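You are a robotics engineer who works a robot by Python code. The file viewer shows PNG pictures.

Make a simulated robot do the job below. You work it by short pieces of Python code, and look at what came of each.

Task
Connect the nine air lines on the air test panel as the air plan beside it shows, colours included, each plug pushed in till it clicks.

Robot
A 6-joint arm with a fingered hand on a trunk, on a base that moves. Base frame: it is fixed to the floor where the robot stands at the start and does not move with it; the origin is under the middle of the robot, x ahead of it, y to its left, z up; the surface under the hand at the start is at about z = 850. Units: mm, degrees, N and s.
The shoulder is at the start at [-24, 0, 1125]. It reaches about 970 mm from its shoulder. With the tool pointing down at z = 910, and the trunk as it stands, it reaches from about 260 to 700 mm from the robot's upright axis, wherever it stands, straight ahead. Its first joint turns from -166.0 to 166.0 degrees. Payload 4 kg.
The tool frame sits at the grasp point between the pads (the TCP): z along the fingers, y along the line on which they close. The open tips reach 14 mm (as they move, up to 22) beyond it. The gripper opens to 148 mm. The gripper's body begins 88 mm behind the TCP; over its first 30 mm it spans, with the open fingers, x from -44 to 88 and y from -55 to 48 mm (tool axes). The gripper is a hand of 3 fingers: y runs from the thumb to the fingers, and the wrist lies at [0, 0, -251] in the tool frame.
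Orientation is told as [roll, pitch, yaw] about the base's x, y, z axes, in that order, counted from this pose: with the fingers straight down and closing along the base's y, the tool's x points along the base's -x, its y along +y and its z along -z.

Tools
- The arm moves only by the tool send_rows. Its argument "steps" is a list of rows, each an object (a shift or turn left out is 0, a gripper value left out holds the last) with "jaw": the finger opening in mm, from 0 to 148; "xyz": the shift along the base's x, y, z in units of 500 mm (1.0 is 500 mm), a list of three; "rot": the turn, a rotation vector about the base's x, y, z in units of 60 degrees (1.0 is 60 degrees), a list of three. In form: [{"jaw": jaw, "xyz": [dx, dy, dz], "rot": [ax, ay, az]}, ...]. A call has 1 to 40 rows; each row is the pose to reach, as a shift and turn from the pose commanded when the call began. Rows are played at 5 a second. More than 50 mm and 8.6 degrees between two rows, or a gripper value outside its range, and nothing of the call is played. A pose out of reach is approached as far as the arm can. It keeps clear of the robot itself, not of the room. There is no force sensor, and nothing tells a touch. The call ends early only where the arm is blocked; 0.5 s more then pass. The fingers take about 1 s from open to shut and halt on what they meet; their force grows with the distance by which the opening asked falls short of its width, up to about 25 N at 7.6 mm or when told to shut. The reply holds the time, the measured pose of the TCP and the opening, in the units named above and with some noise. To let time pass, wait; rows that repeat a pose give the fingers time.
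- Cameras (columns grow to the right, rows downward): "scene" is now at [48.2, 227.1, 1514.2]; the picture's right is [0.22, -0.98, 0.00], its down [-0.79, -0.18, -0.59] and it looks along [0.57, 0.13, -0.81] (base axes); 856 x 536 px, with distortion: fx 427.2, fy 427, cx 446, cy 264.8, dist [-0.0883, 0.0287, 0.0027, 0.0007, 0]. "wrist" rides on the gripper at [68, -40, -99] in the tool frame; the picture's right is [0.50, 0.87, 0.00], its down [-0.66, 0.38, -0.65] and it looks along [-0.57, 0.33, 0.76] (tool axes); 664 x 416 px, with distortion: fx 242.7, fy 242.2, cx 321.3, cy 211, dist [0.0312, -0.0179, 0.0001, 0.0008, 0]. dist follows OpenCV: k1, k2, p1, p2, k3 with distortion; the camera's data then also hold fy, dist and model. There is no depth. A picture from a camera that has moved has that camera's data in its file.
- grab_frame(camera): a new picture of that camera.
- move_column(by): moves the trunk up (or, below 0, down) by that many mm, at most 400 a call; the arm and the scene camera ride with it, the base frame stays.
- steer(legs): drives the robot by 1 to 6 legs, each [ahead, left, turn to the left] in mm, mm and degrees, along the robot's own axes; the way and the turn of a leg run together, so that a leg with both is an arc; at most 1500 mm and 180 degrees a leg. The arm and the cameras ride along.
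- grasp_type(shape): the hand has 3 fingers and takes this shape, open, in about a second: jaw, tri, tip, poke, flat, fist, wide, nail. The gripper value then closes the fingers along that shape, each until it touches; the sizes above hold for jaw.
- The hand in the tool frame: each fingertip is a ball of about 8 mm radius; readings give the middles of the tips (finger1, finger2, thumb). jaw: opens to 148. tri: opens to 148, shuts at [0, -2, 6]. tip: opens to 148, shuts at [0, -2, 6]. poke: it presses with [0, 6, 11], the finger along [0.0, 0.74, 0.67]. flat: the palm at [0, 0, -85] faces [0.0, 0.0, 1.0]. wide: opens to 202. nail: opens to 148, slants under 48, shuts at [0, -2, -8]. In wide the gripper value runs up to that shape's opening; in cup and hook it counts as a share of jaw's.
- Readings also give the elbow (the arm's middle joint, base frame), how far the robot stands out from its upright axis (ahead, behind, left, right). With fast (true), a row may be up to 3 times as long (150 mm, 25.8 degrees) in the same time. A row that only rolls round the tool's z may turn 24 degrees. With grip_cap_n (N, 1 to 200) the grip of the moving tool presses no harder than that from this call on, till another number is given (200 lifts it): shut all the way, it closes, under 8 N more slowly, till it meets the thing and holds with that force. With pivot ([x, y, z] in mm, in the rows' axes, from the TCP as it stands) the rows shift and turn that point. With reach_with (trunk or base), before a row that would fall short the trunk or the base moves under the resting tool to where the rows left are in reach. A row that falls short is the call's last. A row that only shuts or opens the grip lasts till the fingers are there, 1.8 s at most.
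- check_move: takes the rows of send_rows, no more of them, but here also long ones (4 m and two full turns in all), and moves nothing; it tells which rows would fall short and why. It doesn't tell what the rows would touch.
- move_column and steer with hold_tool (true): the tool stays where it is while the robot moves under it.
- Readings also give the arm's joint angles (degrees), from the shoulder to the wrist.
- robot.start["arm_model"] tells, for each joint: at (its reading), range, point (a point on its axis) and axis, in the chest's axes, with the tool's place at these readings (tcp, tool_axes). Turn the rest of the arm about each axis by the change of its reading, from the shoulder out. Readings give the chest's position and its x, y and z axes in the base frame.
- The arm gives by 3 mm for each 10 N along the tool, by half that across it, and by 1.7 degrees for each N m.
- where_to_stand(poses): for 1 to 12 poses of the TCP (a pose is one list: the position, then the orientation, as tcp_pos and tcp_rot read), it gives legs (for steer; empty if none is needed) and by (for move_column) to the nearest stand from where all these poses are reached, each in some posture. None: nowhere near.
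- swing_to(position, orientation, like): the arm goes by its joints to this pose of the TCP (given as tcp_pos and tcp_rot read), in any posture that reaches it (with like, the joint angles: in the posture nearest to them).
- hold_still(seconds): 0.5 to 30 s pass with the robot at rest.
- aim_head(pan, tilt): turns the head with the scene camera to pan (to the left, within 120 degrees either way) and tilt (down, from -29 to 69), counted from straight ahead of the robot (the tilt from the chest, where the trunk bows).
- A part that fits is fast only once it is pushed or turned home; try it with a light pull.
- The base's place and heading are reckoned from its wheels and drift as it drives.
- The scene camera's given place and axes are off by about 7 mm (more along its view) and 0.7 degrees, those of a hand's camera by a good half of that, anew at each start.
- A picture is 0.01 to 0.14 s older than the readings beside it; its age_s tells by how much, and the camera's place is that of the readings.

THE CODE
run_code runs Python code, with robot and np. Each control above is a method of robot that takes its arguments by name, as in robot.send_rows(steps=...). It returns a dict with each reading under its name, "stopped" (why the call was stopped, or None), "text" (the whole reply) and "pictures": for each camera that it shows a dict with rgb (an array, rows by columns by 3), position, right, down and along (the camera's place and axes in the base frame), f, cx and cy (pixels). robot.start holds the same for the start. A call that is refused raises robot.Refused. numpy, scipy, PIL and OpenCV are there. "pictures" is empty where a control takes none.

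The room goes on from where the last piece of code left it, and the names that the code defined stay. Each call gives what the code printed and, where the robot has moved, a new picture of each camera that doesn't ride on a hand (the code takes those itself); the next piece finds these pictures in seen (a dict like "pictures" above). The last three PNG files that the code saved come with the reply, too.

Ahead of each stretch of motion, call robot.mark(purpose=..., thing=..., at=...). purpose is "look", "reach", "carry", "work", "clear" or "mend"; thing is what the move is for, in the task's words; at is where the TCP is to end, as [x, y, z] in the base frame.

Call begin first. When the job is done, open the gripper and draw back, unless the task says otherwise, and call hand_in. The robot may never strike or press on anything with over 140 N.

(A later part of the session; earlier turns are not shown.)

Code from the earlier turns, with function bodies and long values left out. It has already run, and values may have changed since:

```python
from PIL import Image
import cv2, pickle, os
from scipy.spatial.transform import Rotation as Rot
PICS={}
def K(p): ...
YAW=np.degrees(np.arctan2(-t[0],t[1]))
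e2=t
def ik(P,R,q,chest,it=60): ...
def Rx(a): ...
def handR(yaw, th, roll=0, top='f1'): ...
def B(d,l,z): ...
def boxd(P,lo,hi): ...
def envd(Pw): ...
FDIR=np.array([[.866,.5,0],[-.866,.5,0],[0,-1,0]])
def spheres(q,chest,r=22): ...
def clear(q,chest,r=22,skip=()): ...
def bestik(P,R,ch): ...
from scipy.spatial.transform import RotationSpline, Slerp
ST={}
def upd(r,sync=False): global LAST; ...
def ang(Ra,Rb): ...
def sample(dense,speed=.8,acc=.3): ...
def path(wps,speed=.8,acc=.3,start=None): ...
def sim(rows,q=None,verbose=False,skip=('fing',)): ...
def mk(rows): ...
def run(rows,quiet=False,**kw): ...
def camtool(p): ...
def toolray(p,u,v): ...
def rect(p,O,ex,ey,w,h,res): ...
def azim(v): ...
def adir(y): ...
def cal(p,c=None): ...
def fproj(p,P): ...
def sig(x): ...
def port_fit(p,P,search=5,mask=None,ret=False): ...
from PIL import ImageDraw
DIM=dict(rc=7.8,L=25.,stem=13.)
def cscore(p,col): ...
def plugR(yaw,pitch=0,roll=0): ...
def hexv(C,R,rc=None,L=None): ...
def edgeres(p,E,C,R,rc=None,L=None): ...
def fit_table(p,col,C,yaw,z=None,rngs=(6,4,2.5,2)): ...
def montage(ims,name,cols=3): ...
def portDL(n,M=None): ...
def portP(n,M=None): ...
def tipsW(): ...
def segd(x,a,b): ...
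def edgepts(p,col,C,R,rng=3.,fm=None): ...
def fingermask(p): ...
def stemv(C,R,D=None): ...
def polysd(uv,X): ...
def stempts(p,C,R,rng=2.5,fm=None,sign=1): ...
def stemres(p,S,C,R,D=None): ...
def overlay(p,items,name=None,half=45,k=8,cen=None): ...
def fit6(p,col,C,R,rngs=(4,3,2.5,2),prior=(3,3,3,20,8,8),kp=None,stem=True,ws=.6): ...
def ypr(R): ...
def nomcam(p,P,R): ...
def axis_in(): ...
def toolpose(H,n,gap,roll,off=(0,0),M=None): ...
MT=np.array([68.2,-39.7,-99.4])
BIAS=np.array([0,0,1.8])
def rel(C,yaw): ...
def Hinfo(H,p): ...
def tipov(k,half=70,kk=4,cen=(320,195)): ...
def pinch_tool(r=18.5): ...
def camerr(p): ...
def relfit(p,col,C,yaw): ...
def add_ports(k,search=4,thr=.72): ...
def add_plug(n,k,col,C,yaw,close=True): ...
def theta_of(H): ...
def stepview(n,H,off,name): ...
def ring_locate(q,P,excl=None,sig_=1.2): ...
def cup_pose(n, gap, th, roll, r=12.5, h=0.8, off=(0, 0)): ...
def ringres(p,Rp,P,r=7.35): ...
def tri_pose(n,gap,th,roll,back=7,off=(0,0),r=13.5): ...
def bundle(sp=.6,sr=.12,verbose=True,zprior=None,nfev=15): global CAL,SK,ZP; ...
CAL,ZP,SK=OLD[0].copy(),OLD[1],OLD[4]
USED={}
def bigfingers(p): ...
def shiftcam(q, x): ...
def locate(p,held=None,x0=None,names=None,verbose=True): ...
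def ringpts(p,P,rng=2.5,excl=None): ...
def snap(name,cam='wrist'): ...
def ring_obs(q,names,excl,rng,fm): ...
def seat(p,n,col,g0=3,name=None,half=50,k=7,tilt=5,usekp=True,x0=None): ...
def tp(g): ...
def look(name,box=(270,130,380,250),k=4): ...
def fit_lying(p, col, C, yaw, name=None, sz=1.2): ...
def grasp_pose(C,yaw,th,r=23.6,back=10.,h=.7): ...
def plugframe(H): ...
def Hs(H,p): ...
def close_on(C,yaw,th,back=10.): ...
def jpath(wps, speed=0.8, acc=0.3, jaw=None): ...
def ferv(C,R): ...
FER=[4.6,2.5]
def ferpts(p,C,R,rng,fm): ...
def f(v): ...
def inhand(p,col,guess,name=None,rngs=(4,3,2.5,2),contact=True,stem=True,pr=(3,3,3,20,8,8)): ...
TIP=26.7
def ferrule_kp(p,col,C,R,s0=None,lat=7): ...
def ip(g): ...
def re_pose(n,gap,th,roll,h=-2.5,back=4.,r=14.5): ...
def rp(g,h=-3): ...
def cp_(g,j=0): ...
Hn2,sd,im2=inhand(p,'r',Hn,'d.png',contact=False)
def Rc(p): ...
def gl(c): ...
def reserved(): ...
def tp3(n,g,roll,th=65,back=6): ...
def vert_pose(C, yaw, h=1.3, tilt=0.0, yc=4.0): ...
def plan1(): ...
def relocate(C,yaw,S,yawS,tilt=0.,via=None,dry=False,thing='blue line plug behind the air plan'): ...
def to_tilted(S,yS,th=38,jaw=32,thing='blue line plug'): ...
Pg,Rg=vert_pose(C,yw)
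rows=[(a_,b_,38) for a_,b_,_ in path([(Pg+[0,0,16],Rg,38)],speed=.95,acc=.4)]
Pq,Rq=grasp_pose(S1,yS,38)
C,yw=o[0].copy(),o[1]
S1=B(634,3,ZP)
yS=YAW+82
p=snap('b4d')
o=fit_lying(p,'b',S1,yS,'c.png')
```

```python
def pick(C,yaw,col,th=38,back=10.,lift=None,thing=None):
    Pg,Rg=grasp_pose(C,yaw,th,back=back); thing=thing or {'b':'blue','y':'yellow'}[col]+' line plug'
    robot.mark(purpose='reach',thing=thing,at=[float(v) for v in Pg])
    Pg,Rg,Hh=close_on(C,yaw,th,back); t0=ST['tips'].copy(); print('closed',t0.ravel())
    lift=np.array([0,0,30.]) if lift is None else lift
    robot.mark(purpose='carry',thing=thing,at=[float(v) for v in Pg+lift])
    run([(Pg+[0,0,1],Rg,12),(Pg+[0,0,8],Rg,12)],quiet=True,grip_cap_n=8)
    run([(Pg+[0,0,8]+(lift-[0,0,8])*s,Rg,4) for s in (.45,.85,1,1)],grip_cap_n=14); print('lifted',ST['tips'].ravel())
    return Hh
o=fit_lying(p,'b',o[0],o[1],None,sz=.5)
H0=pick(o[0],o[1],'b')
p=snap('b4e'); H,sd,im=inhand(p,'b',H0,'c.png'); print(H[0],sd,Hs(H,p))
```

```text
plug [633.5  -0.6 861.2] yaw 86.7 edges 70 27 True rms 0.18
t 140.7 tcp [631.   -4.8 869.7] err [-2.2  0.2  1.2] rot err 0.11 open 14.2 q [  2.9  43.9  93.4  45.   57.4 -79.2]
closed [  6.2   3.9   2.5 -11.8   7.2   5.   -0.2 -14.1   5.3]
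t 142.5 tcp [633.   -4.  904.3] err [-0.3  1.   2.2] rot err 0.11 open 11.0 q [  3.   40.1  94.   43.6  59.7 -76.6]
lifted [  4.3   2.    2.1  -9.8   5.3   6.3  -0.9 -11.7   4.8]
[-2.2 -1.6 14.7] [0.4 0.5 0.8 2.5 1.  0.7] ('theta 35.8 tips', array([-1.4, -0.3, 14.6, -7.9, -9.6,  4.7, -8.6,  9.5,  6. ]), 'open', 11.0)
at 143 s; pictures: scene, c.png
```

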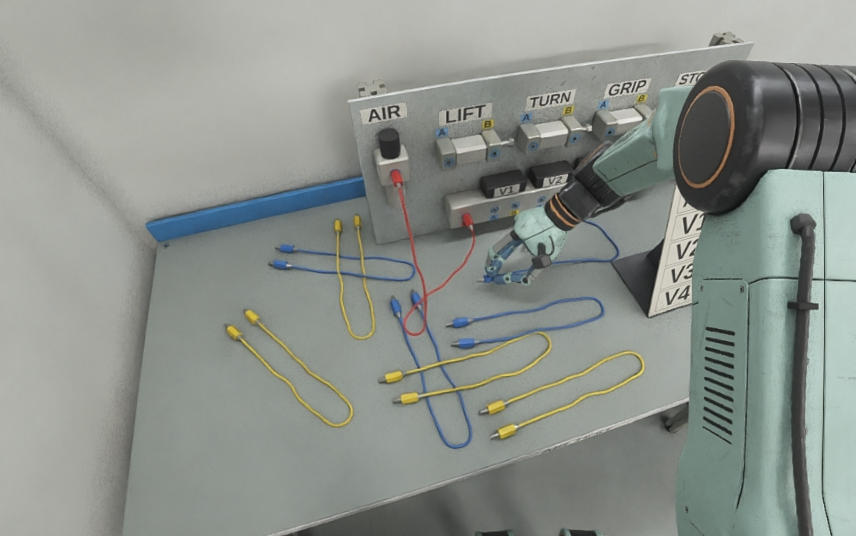

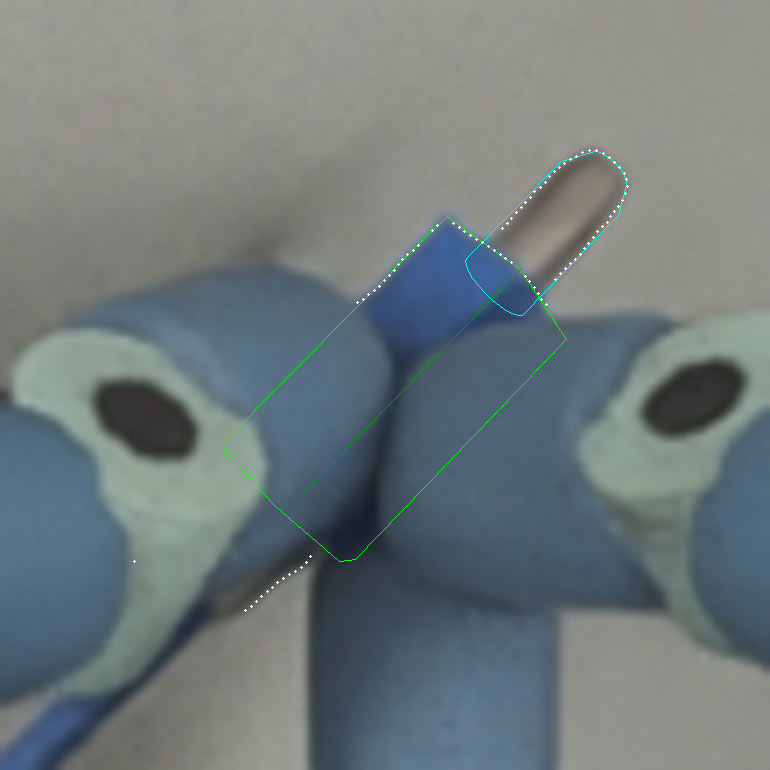

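```python
def qscan(n,rolls,ths=(36,45),q0=(-10,20,105,60,30,0)):
    for roll in rolls:
        o=[]
        for th in ths:
            P_,R_=re_pose(n,0,th,roll,h=5,back=-6,r=10)
            best=None
            for s in ((0,20,105,60,30,-60),(0,20,105,-60,30,60),(0,20,105,0,30,0),(0,20,105,150,30,-120),(0,20,105,-150,30,150)):
                q,e=ik(P_,R_,s,ST['ch'])
                if e<.5 and q[4]>0 and (best is None or abs(q[3])<abs(best[3])): best=q
            o.append((th,None) if best is None else (th,best.round().astype(int).tolist(),[c for c in clear(best,ST['ch'],r=12,skip=('fing',)) if c[1] in('sign','table','strut')][0]))
        print(n,roll,*o)
qscan('LA',(-40,-25,-10,0,15)); qscan('2A',(-10,0,10,25,40)); qscan('1A',(-30,-15,0,20)); qscan('4B',(60,70,80)); qscan('3A',(20,30,45))
```

```text
LA -40 (36, [-3, 20, 106, 77, 41, 0], (128, 'sign', 'hand-251')) (45, [-4, 17, 114, 98, 37, -20], (138, 'sign', 'hand-251'))
LA -25 (36, [-9, 16, 106, 61, 28, 10], (184, 'sign', 'hand-251')) (45, [-9, 14, 114, 93, 22, -21], (186, 'sign', 'hand-251'))
LA -10 (36, [-16, 14, 106, 24, 18, 41], (232, 'sign', 'hand-112')) (45, [-16, 12, 114, 79, 6, -14], (230, 'sign', 'hand-112'))
LA 0 (36, [-20, 14, 106, -15, 17, 76], (249, 'sign', 'hand-112')) (45, [-20, 12, 114, -69, 5, 130], (245, 'sign', 'hand-112'))
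LA 15 (36, [-27, 16, 105, -53, 27, 108], (267, 'table', 'hand-112')) (45, [-27, 14, 113, -86, 20, 141], (256, 'table', 'hand-112'))
2A -10 (36, [7, 32, 102, 74, 23, -27], (7, 'sign', 'hand-251')) (45, [8, 32, 109, 109, 26, -62], (20, 'sign', 'hand-251'))
2A 0 (36, [4, 30, 105, 79, 12, -35], (44, 'sign', 'hand-251')) (45, [5, 31, 111, 129, 20, -86], (50, 'sign', 'hand-251'))
2A 10 (36, [-1, 30, 108, 148, 2, -107], (80, 'sign', 'hand-251')) (45, [1, 30, 114, 162, 18, -122], (80, 'sign', 'hand-251'))
2A 25 (36, [-7, 31, 110, -122, 17, 160], (118, 'sign', 'hand-112')) (45, None)
2A 40 (36, [-13, 34, 111, -119, 34, 153], (98, 'table', 'cam')) (45, None)
1A -30 (36, [4, 34, 105, 85, 36, -25], (34, 'sign', 'hand-251')) (45, [4, 34, 112, 109, 38, -47], (52, 'sign', 'hand-251'))
1A -15 (36, [-1, 30, 108, 87, 21, -31], (87, 'sign', 'hand-251')) (45, [-1, 30, 115, 124, 26, -68], (97, 'sign', 'hand-251'))
1A 0 (36, [-8, 28, 110, 112, 4, -59], (130, 'table', 'hand-112')) (45, [-7, 28, 117, 162, 18, -110], (119, 'table', 'hand-112'))
1A 20 (36, [-17, 29, 111, -108, 19, 156], (124, 'table', 'hand-112')) (45, None)
4B 60 (36, [9, 45, 98, -145, 40, 153], (-16, 'sign', 'hand-251')) (45, None)
4B 70 (36, [8, 49, 98, -145, 52, 148], (1, 'strut', 'hand-112')) (45, [12, 49, 102, -162, 55, 159], (-24, 'sign', 'hand-251'))
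4B 80 (36, [7, 54, 97, -146, 63, 144], (0, 'table', 'cam')) (45, [11, 53, 100, -161, 65, 152], (-15, 'sign', 'hand-251'))
3A 20 (36, None) (45, [9, 33, 108, 163, 18, -134], (10, 'sign', 'hand-210'))
3A 30 (36, [3, 34, 106, -136, 16, 164], (47, 'sign', 'hand-210')) (45, None)
3A 45 (36, [-2, 37, 108, -131, 33, 155], (71, 'sign', 'hand-112')) (45, None)
at 143 s; pictures: none, as the robot has not moved
```

```python
def ipose(H,n,g,roll,hx=np.zeros(3),off=(0,0)):
    P_,R_=toolpose(H,n,g,roll,off=off); return P_-BIAS-hx,R_
def carry(H,n,roll,via=(),hx=np.zeros(3),dry=False,speed=.9,thing='plug',g=8,back=35):
    P1,R1=ipose(H,n,g,roll,hx); j=ST['jaw']
    w=[(P_,Slerp([0,1],Rot.from_matrix([ST['cR'],R1]))(f).as_matrix() if np.isscalar(f) else f,j) for P_,f in via]
    rows=path(w+[(P1-axis_in()*back,R1,j),(P1,R1,j)],speed=speed); rows=[(a_,b_,j) for a_,b_,_ in rows]
    sim(rows,verbose=dry)
    if dry: return rows
    robot.mark(purpose='carry',thing=thing,at=[float(v) for v in P1]); run(rows+[rows[-1]])
def aim(name,H,n,col):
    p=snap(name); H2,sd,im=inhand(p,col,H,None); q=locate(p,held=H2)
    Ct=q['W']+B(*q['x'][:3])+q['dR']@p['cR']@H2[0]; Rt_=q['dR']@p['cR']@H2[1]
    im2=overlay(q,[(Ct,Rt_),(portP(n),None)]+[],None,half=60,k=6)
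    print('H',H2[0],sd[:3],Hs(H2,p),'dtip',(H2[0]+H2[1][:,0]*TIP-H[0]-H[1][:,0]*TIP)@plugframe(H))
    return p,H2,q,im,im2
n='LA'; ro=-25
carry(H,n,ro,via=[(B(640,5,975),.4)],thing='blue line plug to LIFT A')
print(ST['tips'].ravel())
p,H2,q,im,im2=aim('b4f',H,n,'b'); im.save('c.png'); im2.save('d.png')
```

```text
rows 15 end q [ -8.3  14.4 108.4  61.2  27.7  12.5] max dq 10 max err 0.0 clear (26, 'sign', 'hand-251', 2)
t 146.0 tcp [ 714.5   38.6 1080.8] err [-0.  -0.1  2. ] rot err 0.23 open 10.7 q [ -8.3  14.2 108.6  61.3  27.7  12.2]
[  4.3   2.    2.1 -10.9   6.1   4.8  -0.9 -11.7   4.8]
hand off [ 0.1  1.6 -0.3  0.1 -0.8  0.2] sd [0.1 0.1 0.2] {'AIR': 11, 'LA': 48, 'TA': 25, 'TB': 20, '1A': 17} score 97
H [-1.3 -1.9 13.7] [0.4 0.7 1. ] ('theta 33.2 tips', array([ -0.7,  -0.9,  13.4,  -8.9, -11.6,   4.9,  -8.4,   8.8,   5.2]), 'open', 10.7) dtip [-0.1  0.4  2.4]
at 146 s; pictures: scene, c.png, d.png
```

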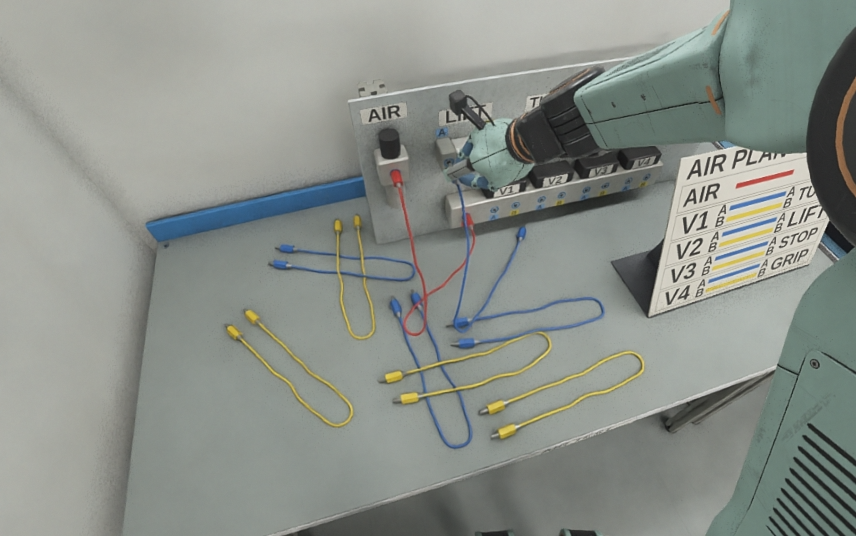

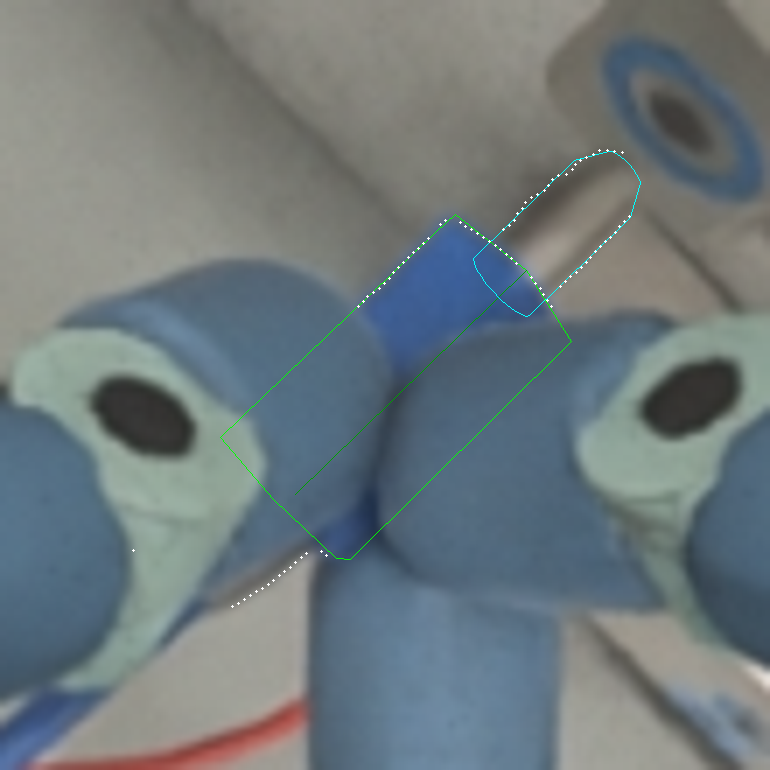

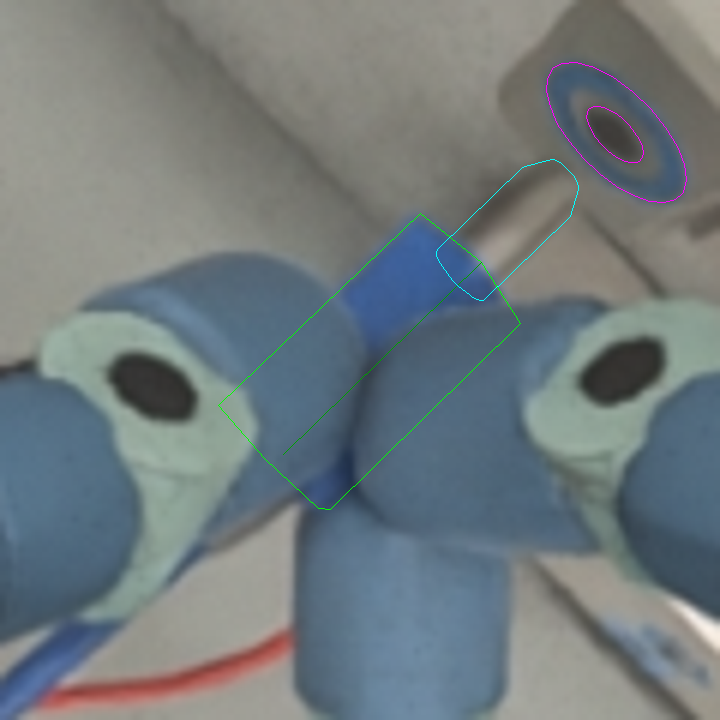

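```python
def blendH(Ha,Hb,w):
    # Hb, with its depth along the camera ray drawn towards that of Ha by w
    out=[]
    for s in (TIP,-8):
        A=Ha[0]+Ha[1][:,0]*s; Bq=Hb[0]+Hb[1][:,0]*s; v=Bq-MT; v/=np.linalg.norm(v); out.append(Bq+v*((A-Bq)@v)*w)
    a=out[0]-out[1]; a/=np.linalg.norm(a); R=Rot.align_vectors([a],[Hb[1][:,0]])[0].as_matrix()@Hb[1]
    return out[0]-a*TIP,R
print(MT)
H=blendH(H,H2,.35); print(Hs(H,p))
def insert(H,n,roll,q,gs=(4,1,-2,-5.5,-9,-12,-12),thing='plug'):
    hx=B(*q['x'][:3]); rows=[]
    for g in gs:
        P_,R_=ipose(H,n,g,roll,hx); rows.append((P_,q['dR'].T@R_,ST['jaw']))
    robot.mark(purpose='work',thing=thing,at=[float(v) for v in rows[-1][0]]); run(rows); print(ST['tips'].ravel()); return hx
hx=insert(H,n,ro,q,thing='blue line plug into LIFT A'); dR=q['dR']
p=snap('b4g'); x,im,q2=seat(p,n,'b',g0=4,name='c.png',tilt=5,usekp=False)
```

```text
[ 68.2 -39.7 -99.4]
('theta 33.7 tips', array([ -1.1,  -0.6,  13.8,  -9.1, -11.4,   5.2,  -8.7,   9. ,   5.5]), 'open', 10.7)
t 147.6 tcp [ 731.4   38.  1080.4] err [-3.4  1.3  2. ] rot err 0.33 open 11.2 q [ -8.2  17.4 102.2  52.5  31.6  20.7]
[ -0.2   0.8  -0.1  -9.8   7.1   5.4   0.1 -10.5   4.7]
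LA gap 4.0 yaw 2.8 pitch -0.1 roll 24 score 3 rings {'AIR': 11, 'LA': 28} hand off [-2.5  1.   0.6]
at 148 s; pictures: scene, c.png
```

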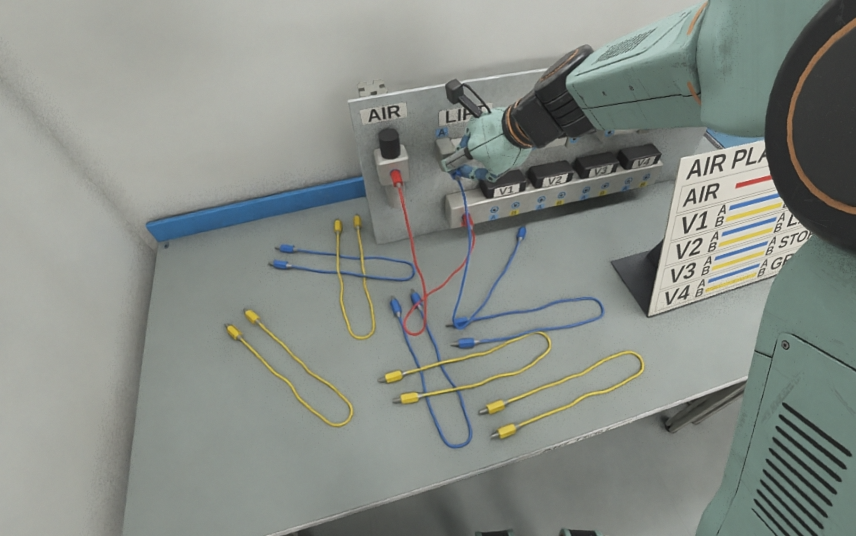

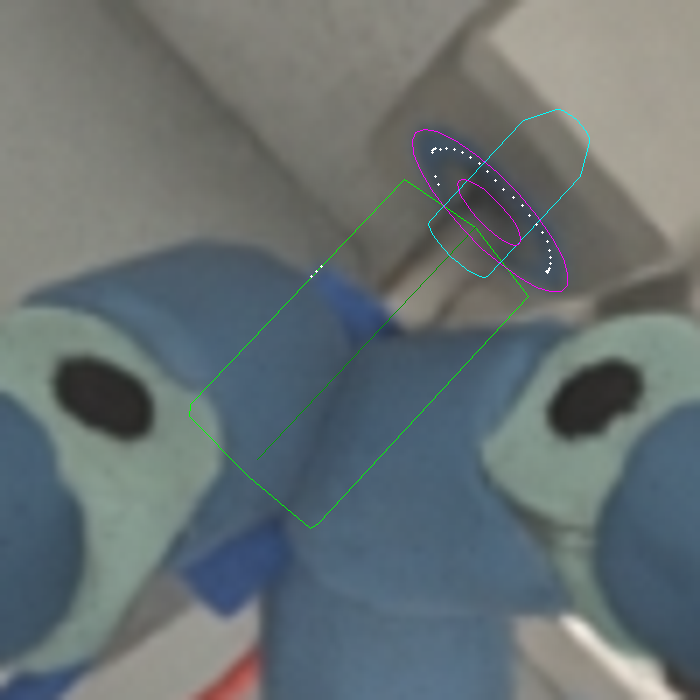

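```python
def zoom(p,cen,half=45,k=9,gam=.8):
    x0,y0=int(cen[0]-half),int(cen[1]-half); a=p['rgb'][y0:y0+2*half,x0:x0+2*half].astype('f4')
    lo,hi=np.percentile(a,.5),np.percentile(a,99.5); a=np.clip((a-lo)/(hi-lo),0,1)**gam*255
    return Image.fromarray(a.astype('u1')).resize((2*half*k,2*half*k),Image.BICUBIC),(x0,y0)
acc=[snap('tmp')['rgb'].astype('f4') for i in range(4)]
p['rgb']=np.mean(acc,0).round().astype('u1')
I=cv2.GaussianBlur(p['rgb'].astype('f4'),(0,0),.5); p['_rs']=(I[...,2]-I[...,0])/(I.sum(2)/3+15)
im,o_=zoom(p,(322,178)); im.save('c.png'); print(o_)
G=(H[0]-H[1][:,0]*9.5+plugframe(H)[:,2]*-1.5,H[1])
H3,sd,im=inhand(p,'b',G,'d.png',contact=False); print(H3[0],sd,Hs(H3,p))
q3=locate(p,held=H3,x0=q2['x'])
def tip_rel(H,p,q,n):
    Ct=q['W']+B(*q['x'][:3])+q['dR']@p['cR']@H[0]; Rt_=q['dR']@p['cR']@H[1]; t=Ct+Rt_[:,0]*TIP-portP(n)
    return np.array([t@axis_in(),t@e2,t[2]]),ypr(Rt_)
print(tip_rel(H3,p,q3,n))
for nm in ('b4e','b4f'): pass
```

```text
(277, 133)
[-6.2 -6.   5.8] [0.3 0.7 1.  5.8 1.6 1.2] ('theta 32.8 tips', array([  3.8,  -3.5,   9.5,   2. , -13.4,   1.7,   2.4,   6.8,   2.9]), 'open', 11.2)
hand off [-2.4  1.   0.7 -0.1  0.   0.1] sd [0.2 0.2 0.6] {'AIR': 12, 'LA': 22} score 27
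(array([-0.4, -0.4,  5.1]), array([ 0.2,  0.5, 35. ]))
at 148 s; pictures: c.png, d.png
```

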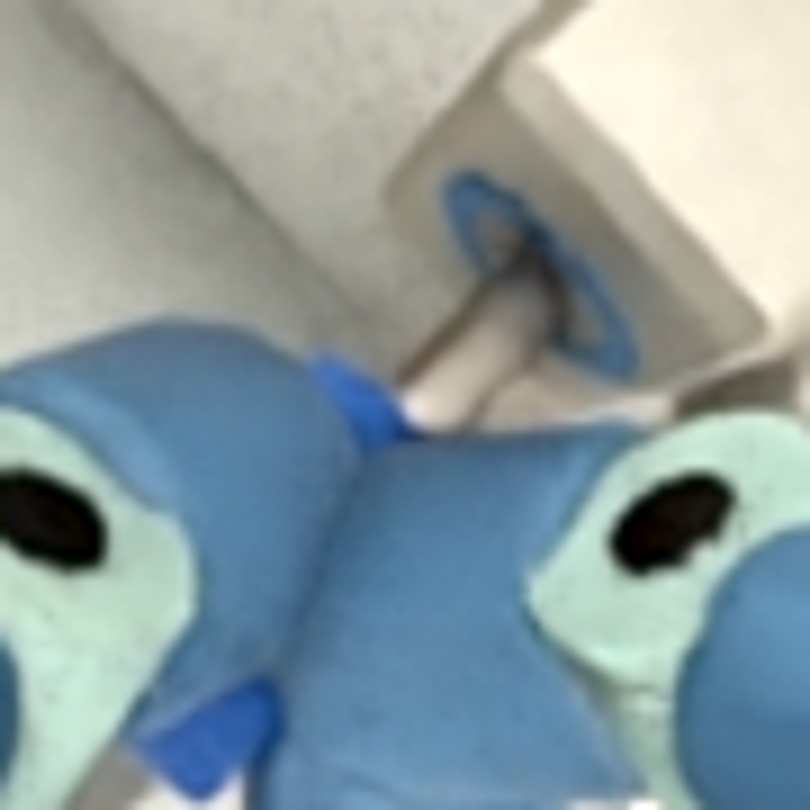

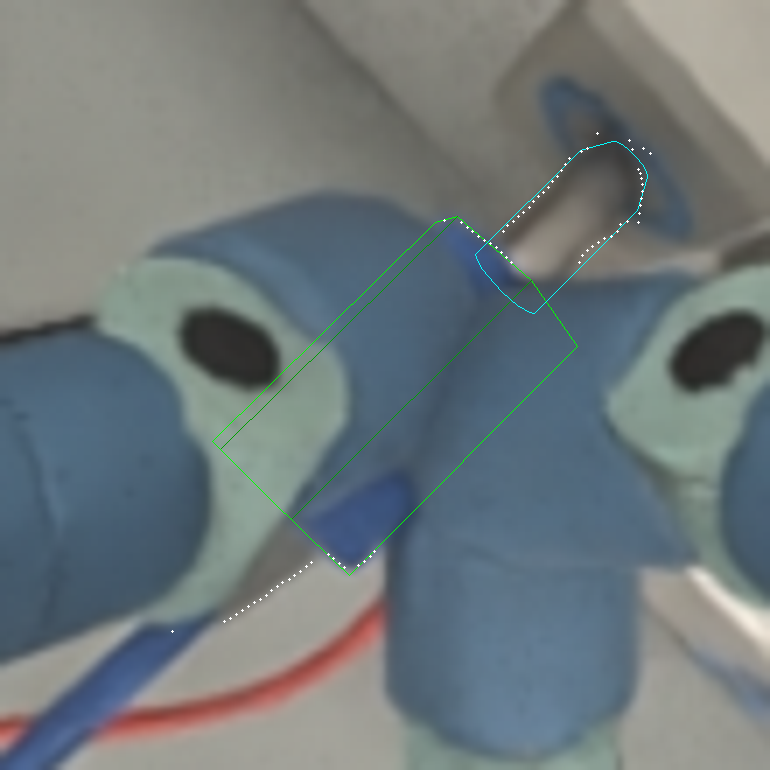

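```python
print([(k,round(float(np.linalg.norm(v['tips'][1]-v['tips'][2])),1),round(float(v['tips'][0]@FDIR[0]),1)) for k,v in PICS.items() if 'tips' in v])
def Hrel(H,p=None):
    # plug in the hand's symmetry frame: forward f1, left, z
    F=np.c_[FDIR[0],np.cross(FDIR[0],[0,0,1.]),[0,0,1.]]
    c=H[0]@F; a=H[1][:,0]@F; t=c+a*TIP
    return 'c %s yaw %.1f th %.1f tip %s'%(c.round(1),np.degrees(np.arcsin(a[1])),np.degrees(np.arctan2(a[2],a[0])),t.round(1))
for nm,h in (('H0',H0),('H',H),('H2',H2),('H3',H3),('Hn2',Hn2)): print(nm,Hrel(h))
print(DIM,FER)
```

```text
[('s0', 22.9, 4.0), ('w1', 142.1, 82.2), ('w2', 55.1, 29.4), ('w3', 49.9, 28.4), ('s5', 49.9, 28.4), ('w4', 43.0, 25.7), ('w5', 39.3, 22.8), ('t0', 39.3, 22.8), ('t1', 39.3, 22.8), ('t2', 39.7, 22.8), ('g0', 21.3, 1.8), ('g1', 37.1, 19.5), ('g2', 22.1, 2.5), ('g3', 23.0, 10.4), ('s6', 23.0, 10.4), ('i0', 27.8, 14.8), ('s7', 27.8, 14.8), ('g4', 38.8, 22.9), ('c24', 31.8, 18.0), ('c20', 27.3, 15.3), ('c16', 27.3, 14.0), ('g5', 22.2, 13.2), ('s8', 22.2, 13.2), ('n0', 83.9, 41.8), ('s9', 40.7, 23.6), ('n1', 40.7, 23.6), ('n2', 40.7, 23.6), ('n3_5', 40.4, 23.6), ('n4', 26.1, 12.8), ('n5', 26.2, 12.3), ('n6', 26.2, 12.3), ('n7', 25.7, 8.6), ('n8', 25.7, 7.0), ('j0', 141.0, 82.2), ('j1', 54.4, 25.6), ('j2', 25.0, 9.3), ('j3', 20.0, 9.3), ('j4', 20.8, 5.0), ('i1', 22.2, 5.0), ('i2_2', 22.2, 5.0), ('i2_-2', 20.6, 5.0), ('i2_-6', 21.1, 3.5), ('i2_-10', 21.2, 1.5), ('i2_-12', 21.4, 1.5), ('i2_-14', 21.4, 1.5), ('i2_-16', 21.4, 1.5), ('i3', 42.9, 21.8), ('i4', 42.9, 33.4), ('k0', 21.8, 11.4), ('k4', 22.3, 11.4), ('k2', 22.3, 11.4), ('k-2', 22.8, 11.4), ('k-4', 23.2, 11.4), ('k5', 42.1, 24.8), ('k6', 42.1, 24.8), ('m0', 24.3, 10.6), ('m3', 24.3, 10.6), ('m0.5', 24.3, 9.6), ('m-2', 22.8, 9.6), ('m-4.5', 23.6, 9.6), ('m-7',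 23.6, 9.6), ('m_pull', 23.6, 9.6), ('m_free', 44.7, 25.3), ('p0', 44.3, 25.4), ('p1', 22.2, 12.0), ('p2', 22.7, 9.8), ('p3', 20.5, 5.8), ('p4', 22.2, 5.8), ('q1.5', 20.6, 5.8), ('q-6', 20.6, 4.5), ('q-10', 21.0, 1.7), ('q-13', 19.4, 1.7), ('q_re', 28.8, 7.3), ('r5', 26.4, 14.5), ('r-1', 24.6, 12.0), ('r-4.5', 23.9, 11.7), ('r-6.5', 25.4, 10.8), ('r_ease', 25.0, 11.3), ('u0', 28.9, 14.2), ('u1', 22.8, 9.5), ('u-1', 22.1, 5.2), ('u-4.5', 22.9, 4.0), ('u-6.5', 22.9, 4.0), ('a0', 22.9, 4.0), ('a1', 20.1, -0.1), ('a2', 42.6, 24.6), ('a3', 23.1, 7.1), ('a4', 23.4, 7.6), ('b4a', 46.7, 27.2), ('t', 26.9, 13.2), ('b4b', 41.3, 24.2), ('b4c', 46.7, 28.2), ('b4d', 40.7, 24.2), ('b4e', 19.2, 4.7), ('b4f', 20.4, 4.7), ('b4g', 20.2, 0.2), ('tmp', 20.2, 0.2)]
H0 c [-2.1  0.   9.9] yaw 0.0 th 38.0 tip [18.9  0.  26.3]
H c [-2.1  0.8 14.2] yaw 1.7 th 33.7 tip [20.1  1.6 29. ]
H2 c [-2.1  1.  13.7] yaw 2.0 th 33.2 tip [20.2  1.9 28.3]
H3 c [-8.4  2.2  5.8] yaw 3.0 th 32.9 tip [14.   3.6 20.3]
Hn2 c [-6.   1.7  9.5] yaw -3.8 th 35.1 tip [15.8 -0.1 24.9]
{'rc': 7.910293117061216, 'L': 24.979644911606417, 'stem': 14.158464826555594, 'rs': 3.3, 'rt': 2.0, 'ch': 2.5} [np.float64(5.422134350375569), np.float64(3.1183779714070874)]
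at 148 s; pictures: none, as the robot has not moved
```

```python
FS=np.c_[FDIR[0],np.cross(FDIR[0],[0,0,1.]),[0,0,1.]]
LAT0=0.
def symH(Hh,lat=None):
    # slide both ends of the plug along their camera rays into the hand's symmetry plane
    lat=LAT0 if lat is None else lat; out=[]
    for s in (TIP,-8):
        A=Hh[0]+Hh[1][:,0]*s; v=A-MT; out.append(A+v*(lat-A@FS[:,1])/(v@FS[:,1]))
    a=out[0]-out[1]; a/=np.linalg.norm(a); c=(out[0]+out[1])/2-a*(TIP-8)/2
    return c,plugframe((c,np.c_[a,a,a]))
def inhand2(p,col,G,name=None,sl=.3,sy=.6,rngs=(4,3,2.5,2)):
    return inhand(p,col,symH(G),name,rngs=rngs,contact=False,pr=(4,sl,4,25,8,sy))
for nm,col,G in (('j4','r',H2),('i1','r',H2),('p3','r',H2),('p4','r',H2),('b4e','b',H2),('b4f','b',H2)):
    h1=inhand(PICS[nm],col,G)[0]; h2=inhand2(PICS[nm],col,h1)[0]
    print(nm,'free',Hrel(h1),'\n   sym ',Hrel(h2),Hs(h2,PICS[nm])[1])
P_,R_=ST['cP'].copy(),ST['cR'].copy(); ax=axis_in()
robot.mark(purpose='mend',thing='blue line plug at LIFT A',at=[float(v) for v in P_-ax*7+[0,0,2]])
run([(P_-ax*3.5,R_,4),(P_-ax*7+[0,0,2],R_,4),(P_-ax*7+[0,0,2],R_,4)]); print(ST['tips'].ravel())
p=snap('b4h'); H4,sd,im=inhand2(p,'b',H3,'d.png'); print(Hrel(H4),Hs(H4,p)); q=locate(p,held=H4); print(tip_rel(H4,p,q,n))
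zoom(p,(322,178))[0].save('c.png')
```

```text
j4 free c [-3.6  0.6 12.5] yaw 5.0 th 34.7 tip [18.2  2.9 27.6] 
   sym  c [-3.7  0.4 12.9] yaw 4.4 th 35.6 tip [17.9  2.4 28.4] [  0.3  -1.5  14.4  -6.7 -11.2   5.2  -6.2   9.5   6.7]
i1 free c [-4.2  0.6 16.2] yaw 9.5 th 22.5 tip [20.2  4.9 26.2] 
   sym  c [-4.6  0.  17.6] yaw 8.7 th 23.3 tip [19.6  4.1 28. ] [  2.2  -2.   18.6  -7.1 -10.8  10.9  -4.7  11.2  12.7]
p3 free c [-0.9 -0.3 13.1] yaw 3.4 th 32.1 tip [21.7  1.3 27.3] 
   sym  c [-1.  -0.2 13. ] yaw 0.6 th 36.6 tip [20.5  0.  29. ] [ -1.2   0.2  13.   -8.  -10.3   3.9  -8.5  10.2   3.8]
p4 free c [-1.2 -0.8 14.4] yaw 3.0 th 30.2 tip [21.8  0.6 27.8] 
   sym  c [-1.   0.1 13. ] yaw 1.7 th 31.5 tip [21.7  0.9 26.9] [  0.   -0.3  13.   -8.9 -12.2   4.3  -7.8  10.    4.6]
b4e free c [-2.7  0.3 14.9] yaw 2.6 th 35.7 tip [18.9  1.5 30.4] 
   sym  c [-2.8 -0.  15.4] yaw 2.2 th 36.2 tip [18.7  1.  31.2] [-1.7  0.1 15.2 -8.1 -9.3  5.3 -8.9  9.9  6.6]
b4f free c [-2.1  1.1 13.5] yaw 1.9 th 33.2 tip [20.3  2.  28.2] 
   sym  c [-2.4  0.5 14.6] yaw 0.9 th 35.2 tip [19.5  0.9 30. ] [ -1.4  -0.2  14.3  -9.1 -11.2   5.5  -9.    9.2   5.6]
t 148.8 tcp [ 725.1   37.4 1082. ] err [-2.6  0.6  1.6] rot err 0.32 open 11.3 q [ -8.1  16.4 103.5  53.3  31.2  19.9]
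[  1.1   1.2  -0.5  -9.1   6.2   5.6   0.1 -10.5   4.7]
c [-8.5  0.3  8.1] yaw 2.4 th 37.9 tip [12.5  1.5 24.5] ('theta 37.9 tips', array([  2.6,  -1.4,  13. ,   1. , -10.5,   4. ,   0.9,   8.6,   5.1]), 'open', 11.3)
hand off [-0.4  1.3  0.4 -0.1  0.  -0.1] sd [0.2 0.2 0.6] {'AIR': 13, 'LA': 40} score 45
(array([-4.4, -0. ,  1.9]), array([ 1.7, -4.3, 34.5]))
at 149 s; pictures: scene, d.png, c.png
```

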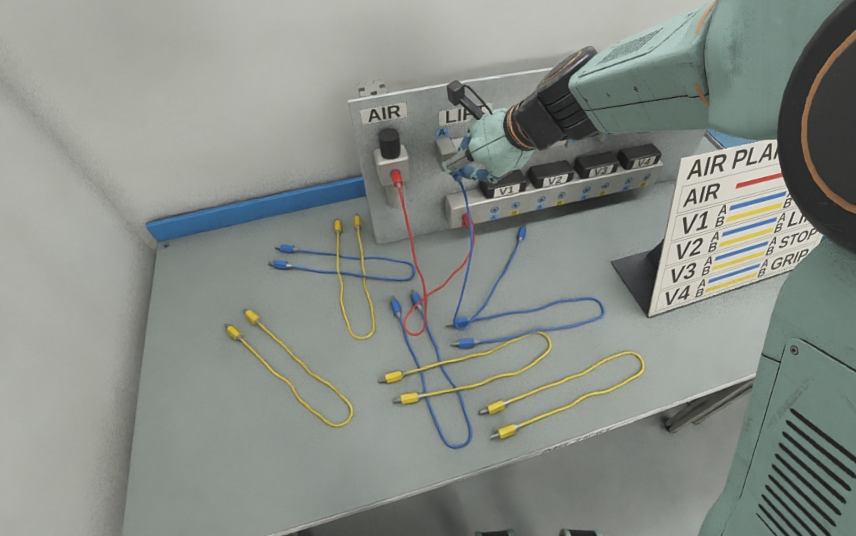

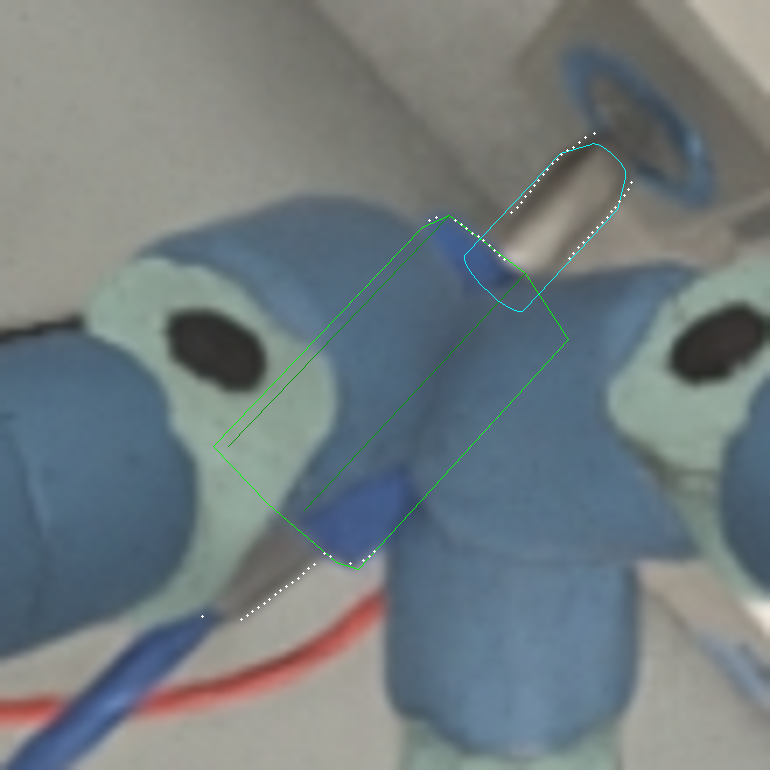

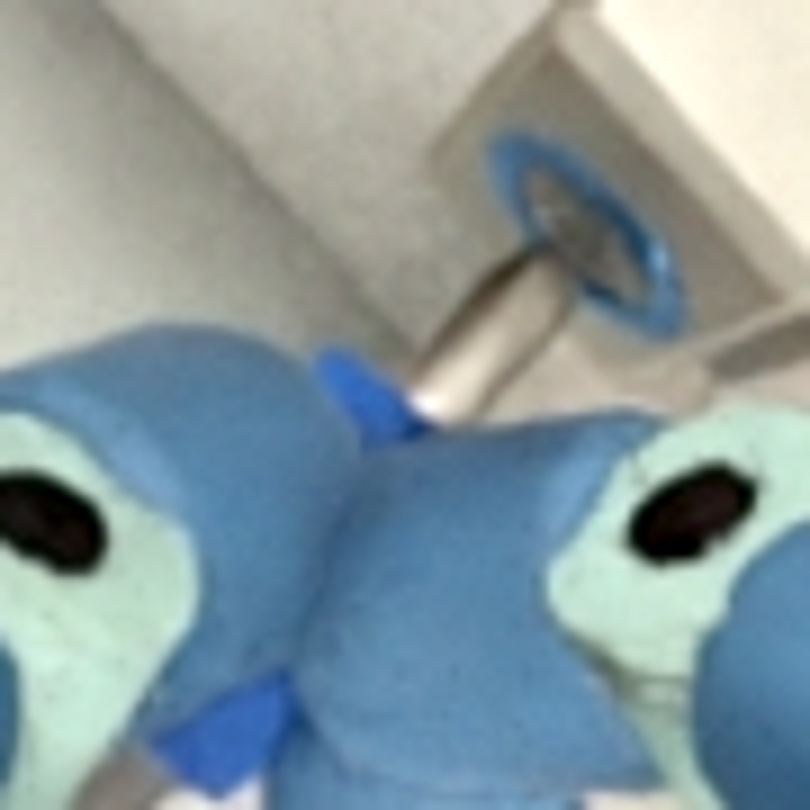

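```python
H=symH(H4); print(Hrel(H),Hs(H,p),tip_rel(H,p,q,n))
hx=insert(H,n,ro,q,gs=(3,0.5,-2,-4.5,-4.5),thing='blue line plug into LIFT A'); dR=q['dR']
p=snap('b4i'); H5,sd,im=inhand2(p,'b',H,'d.png'); print(Hrel(H5),Hs(H5,p)); q5=locate(p,held=H5); print(tip_rel(symH(H5),p,q5,n))
zoom(p,(322,178))[0].save('c.png')
```

```text
c [-8.4  0.   9. ] yaw -0.0 th 41.9 tip [11.5 -0.  26.8] ('theta 41.9 tips', array([ 1.1, -0.5, 13.7,  0.4, -9.9,  5. , -0.5,  9.1,  5.4]), 'open', 11.3) (array([-4.1, -0.3, -1. ]), array([ 1.3, -9. , 26.5]))
Traceback (most recent call last):
  File "code103", line 3, in <module>
    hx=insert(H,n,ro,q,gs=(3,0.5,-2,-4.5,-4.5),thing='blue line plug into LIFT A'); dR=q['dR']
  File "code99", line 15, in insert
    robot.mark(purpose='work',thing=thing,at=[float(v) for v in rows[-1][0]]); run(rows); print(ST['tips'].ravel()); return hx
                                                                               ~~~^^^^^^
  File "code10", line 44, in run
    r=robot.send_rows(steps=mk(part),**kw); upd(r)
Refused: row 1 steps farther than a row can; nothing moved
at 149 s; pictures: scene
```

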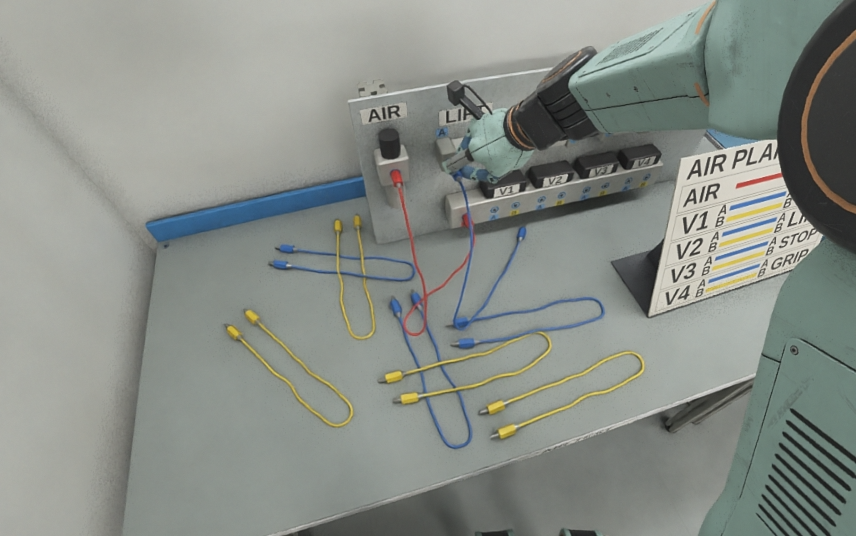

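```python
def withth(Hh,th):
    t=Hh[0]+Hh[1][:,0]*TIP; a=FS[:,0]*np.cos(np.radians(th))+FS[:,2]*np.sin(np.radians(th)); c=t-a*TIP
    return c,plugframe((c,np.c_[a,a,a]))
H=withth(H,38.5)
hx=insert(H,n,ro,q,gs=(3.5,1,-1.5,-4.5,-4.5),thing='blue line plug into LIFT A'); dR=q['dR']
p=snap('b4i'); H5,sd,im=inhand2(p,'b',H,'d.png'); print(Hrel(H5),Hs(H5,p)); q5=locate(p,held=H5); print(tip_rel(symH(H5),p,q5,n))
zoom(p,(322,178))[0].save('c.png')
```

```text
t 150.0 tcp [ 731.7   37.9 1081.7] err [-3.2  0.4  2.7] rot err 0.16 open 10.2 q [ -8.6  15.9 107.2  66.5  25.9   4.6]
[  1.1   1.2  -0.5  -9.1   6.2   5.6   0.1 -10.5   4.7]
c [-7.1  3.3  2.7] yaw 2.0 th 39.1 tip [13.6  4.3 19.5] ('theta 39.0 tips', array([  4.6,  -4.2,   7.8,   3.2, -13.3,  -1.1,   3. ,   5.7,  -0.1]), 'open', 10.2)
hand off [-2.4  0.9 -0.2 -0.2  0.1  0. ] sd [0.2 0.2 0.6] {'AIR': 17, 'LA': 28} score 39
(array([ 1.8, -0.4, -0.7]), array([ 1.1, -3.6, 24.9]))
at 150 s; pictures: scene, d.png, c.png
```

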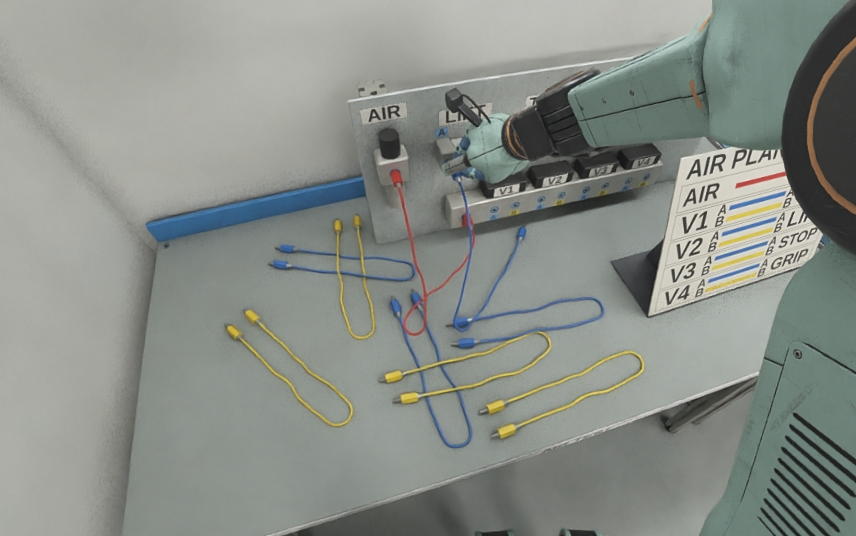

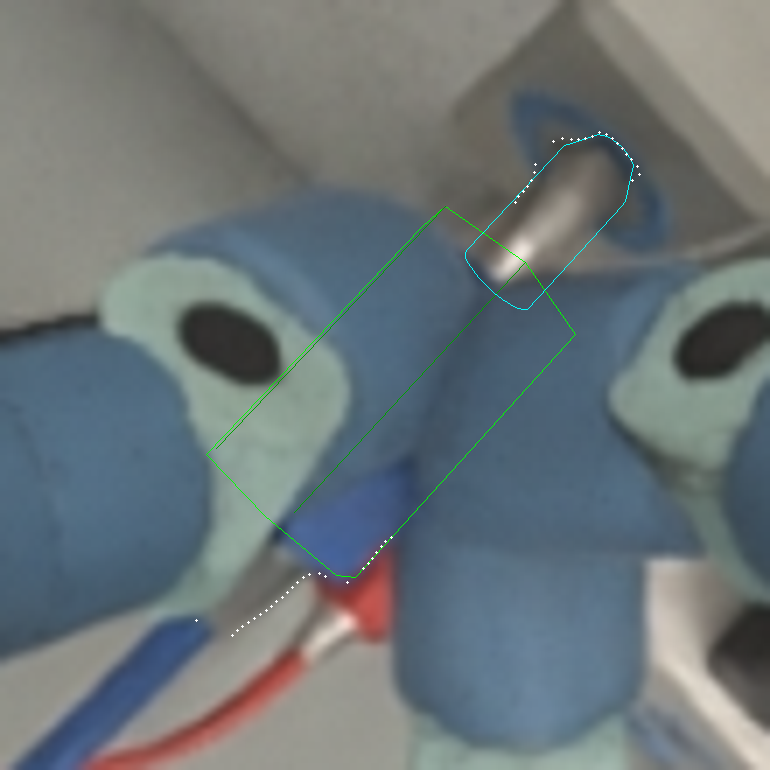

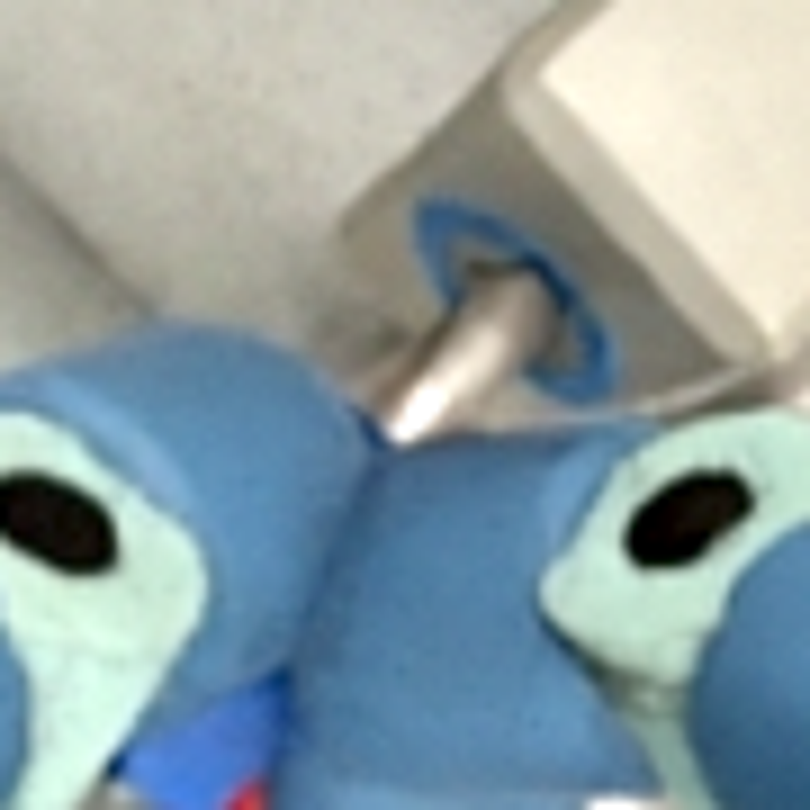

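```python
def avgsnap(name,k=5):
    p=snap(name); acc=[p['rgb'].astype('f4')]+[robot.grab_frame(camera='wrist')['pictures']['wrist']['rgb'].astype('f4') for i in range(k-1)]
    p['rgb']=np.mean(acc,0).round().astype('u1'); I=cv2.GaussianBlur(p['rgb'].astype('f4'),(0,0),.5); p['_rs']=(I[...,2]-I[...,0])/(I.sum(2)/3+15); return p
def faceview(q,n,half=13,k=14,label=''):
    # the port face seen square on, turned so that the camera's side is up
    Q=portP(n); a=axis_in(); u=q['position']-Q; u-=a*(u@a); u/=np.linalg.norm(u); v=np.cross(a,u)
    g=np.linspace(-half,half,2*half*k); X,Y=np.meshgrid(g,-g); uv=fproj(q,Q+X.reshape(-1,1)*v+Y.reshape(-1,1)*u)
    a_=cv2.remap(q['rgb'].astype('f4'),uv[:,0].reshape(X.shape).astype('f4'),uv[:,1].reshape(X.shape).astype('f4'),cv2.INTER_CUBIC)
    lo,hi=np.percentile(a_,.5),np.percentile(a_,98); im=Image.fromarray((np.clip((a_-lo)/(hi-lo),0,1)**.8*255).astype('u1')); d=ImageDraw.Draw(im); c=half*k
    for r_ in (3.6,8.9): d.ellipse([c-r_*k,c-r_*k,c+r_*k,c+r_*k],outline=(255,0,255))
    d.text((3,3),label+' el %.0f'%np.degrees(np.arcsin(abs((q['position']-Q)@a)/np.linalg.norm(q['position']-Q))),fill=(255,255,0)); return im
p=avgsnap('b4i'); ims=[]
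for nm,pt,hh in (('b4g','LA',H3),('b4h','LA',H4),('b4i','LA',H5),('q1.5','AIR',H2),('q-6','AIR',H2),('i2_-2','P',H2),('i2_-6','P',H2),('a1','AIR',Hn2),('b4f','LA',H2)):
    U=dict(USED); USED.clear(); qq=locate(PICS[nm],held=hh,verbose=False); USED.update(U)
    ims.append(faceview(qq,pt,label=nm))
montage(ims,'c.png')
```

```text
at 152 s; pictures: c.png
```

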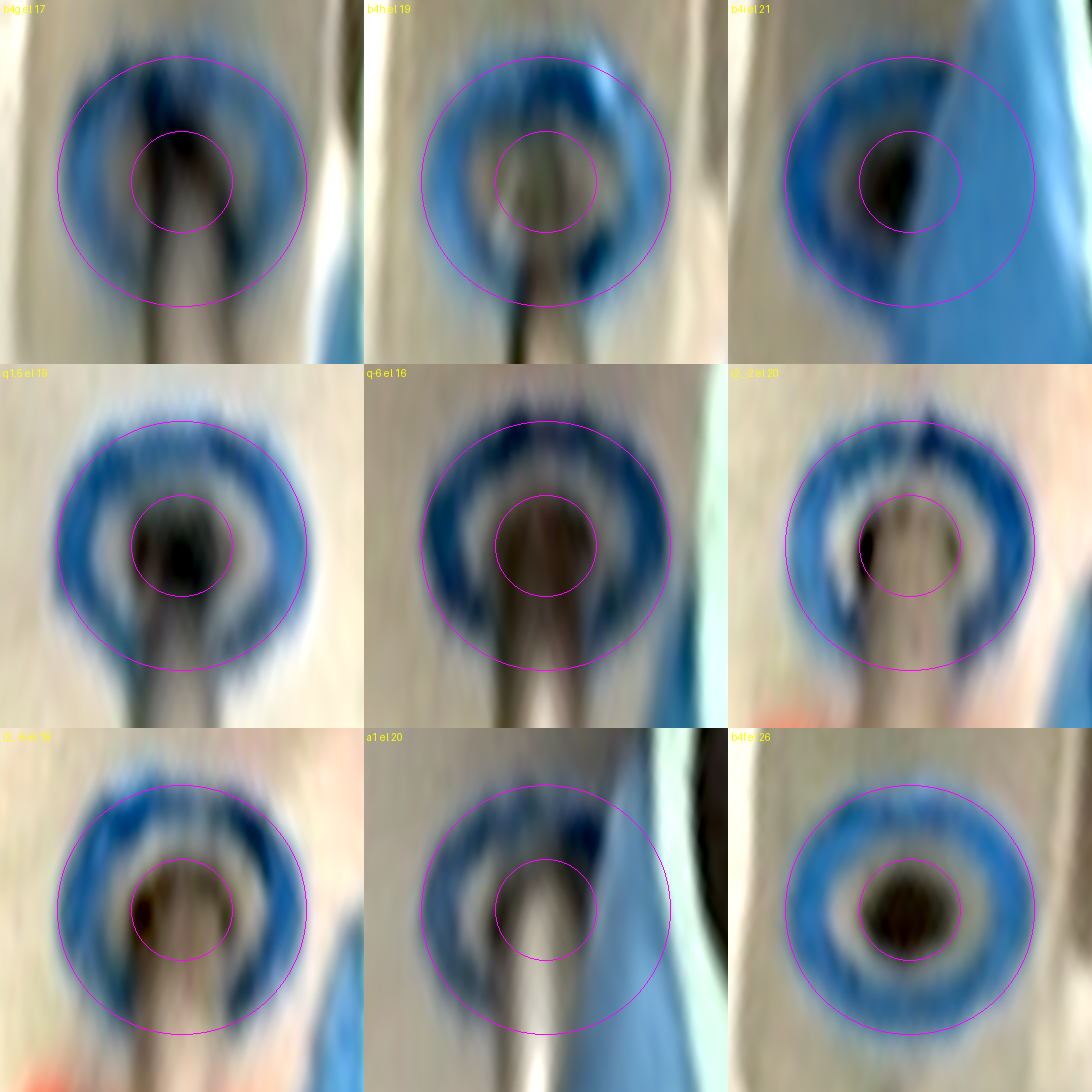

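```python
p=snap('b4j'); s=snap('s10','scene')
Image.fromarray(p['rgb']).resize((1328,832),Image.BICUBIC).save('w.png')
Image.fromarray(s['rgb']).resize((1712,1072),Image.BICUBIC).save('s.png')
```

```text
at 152 s; pictures: w.png, s.png
```

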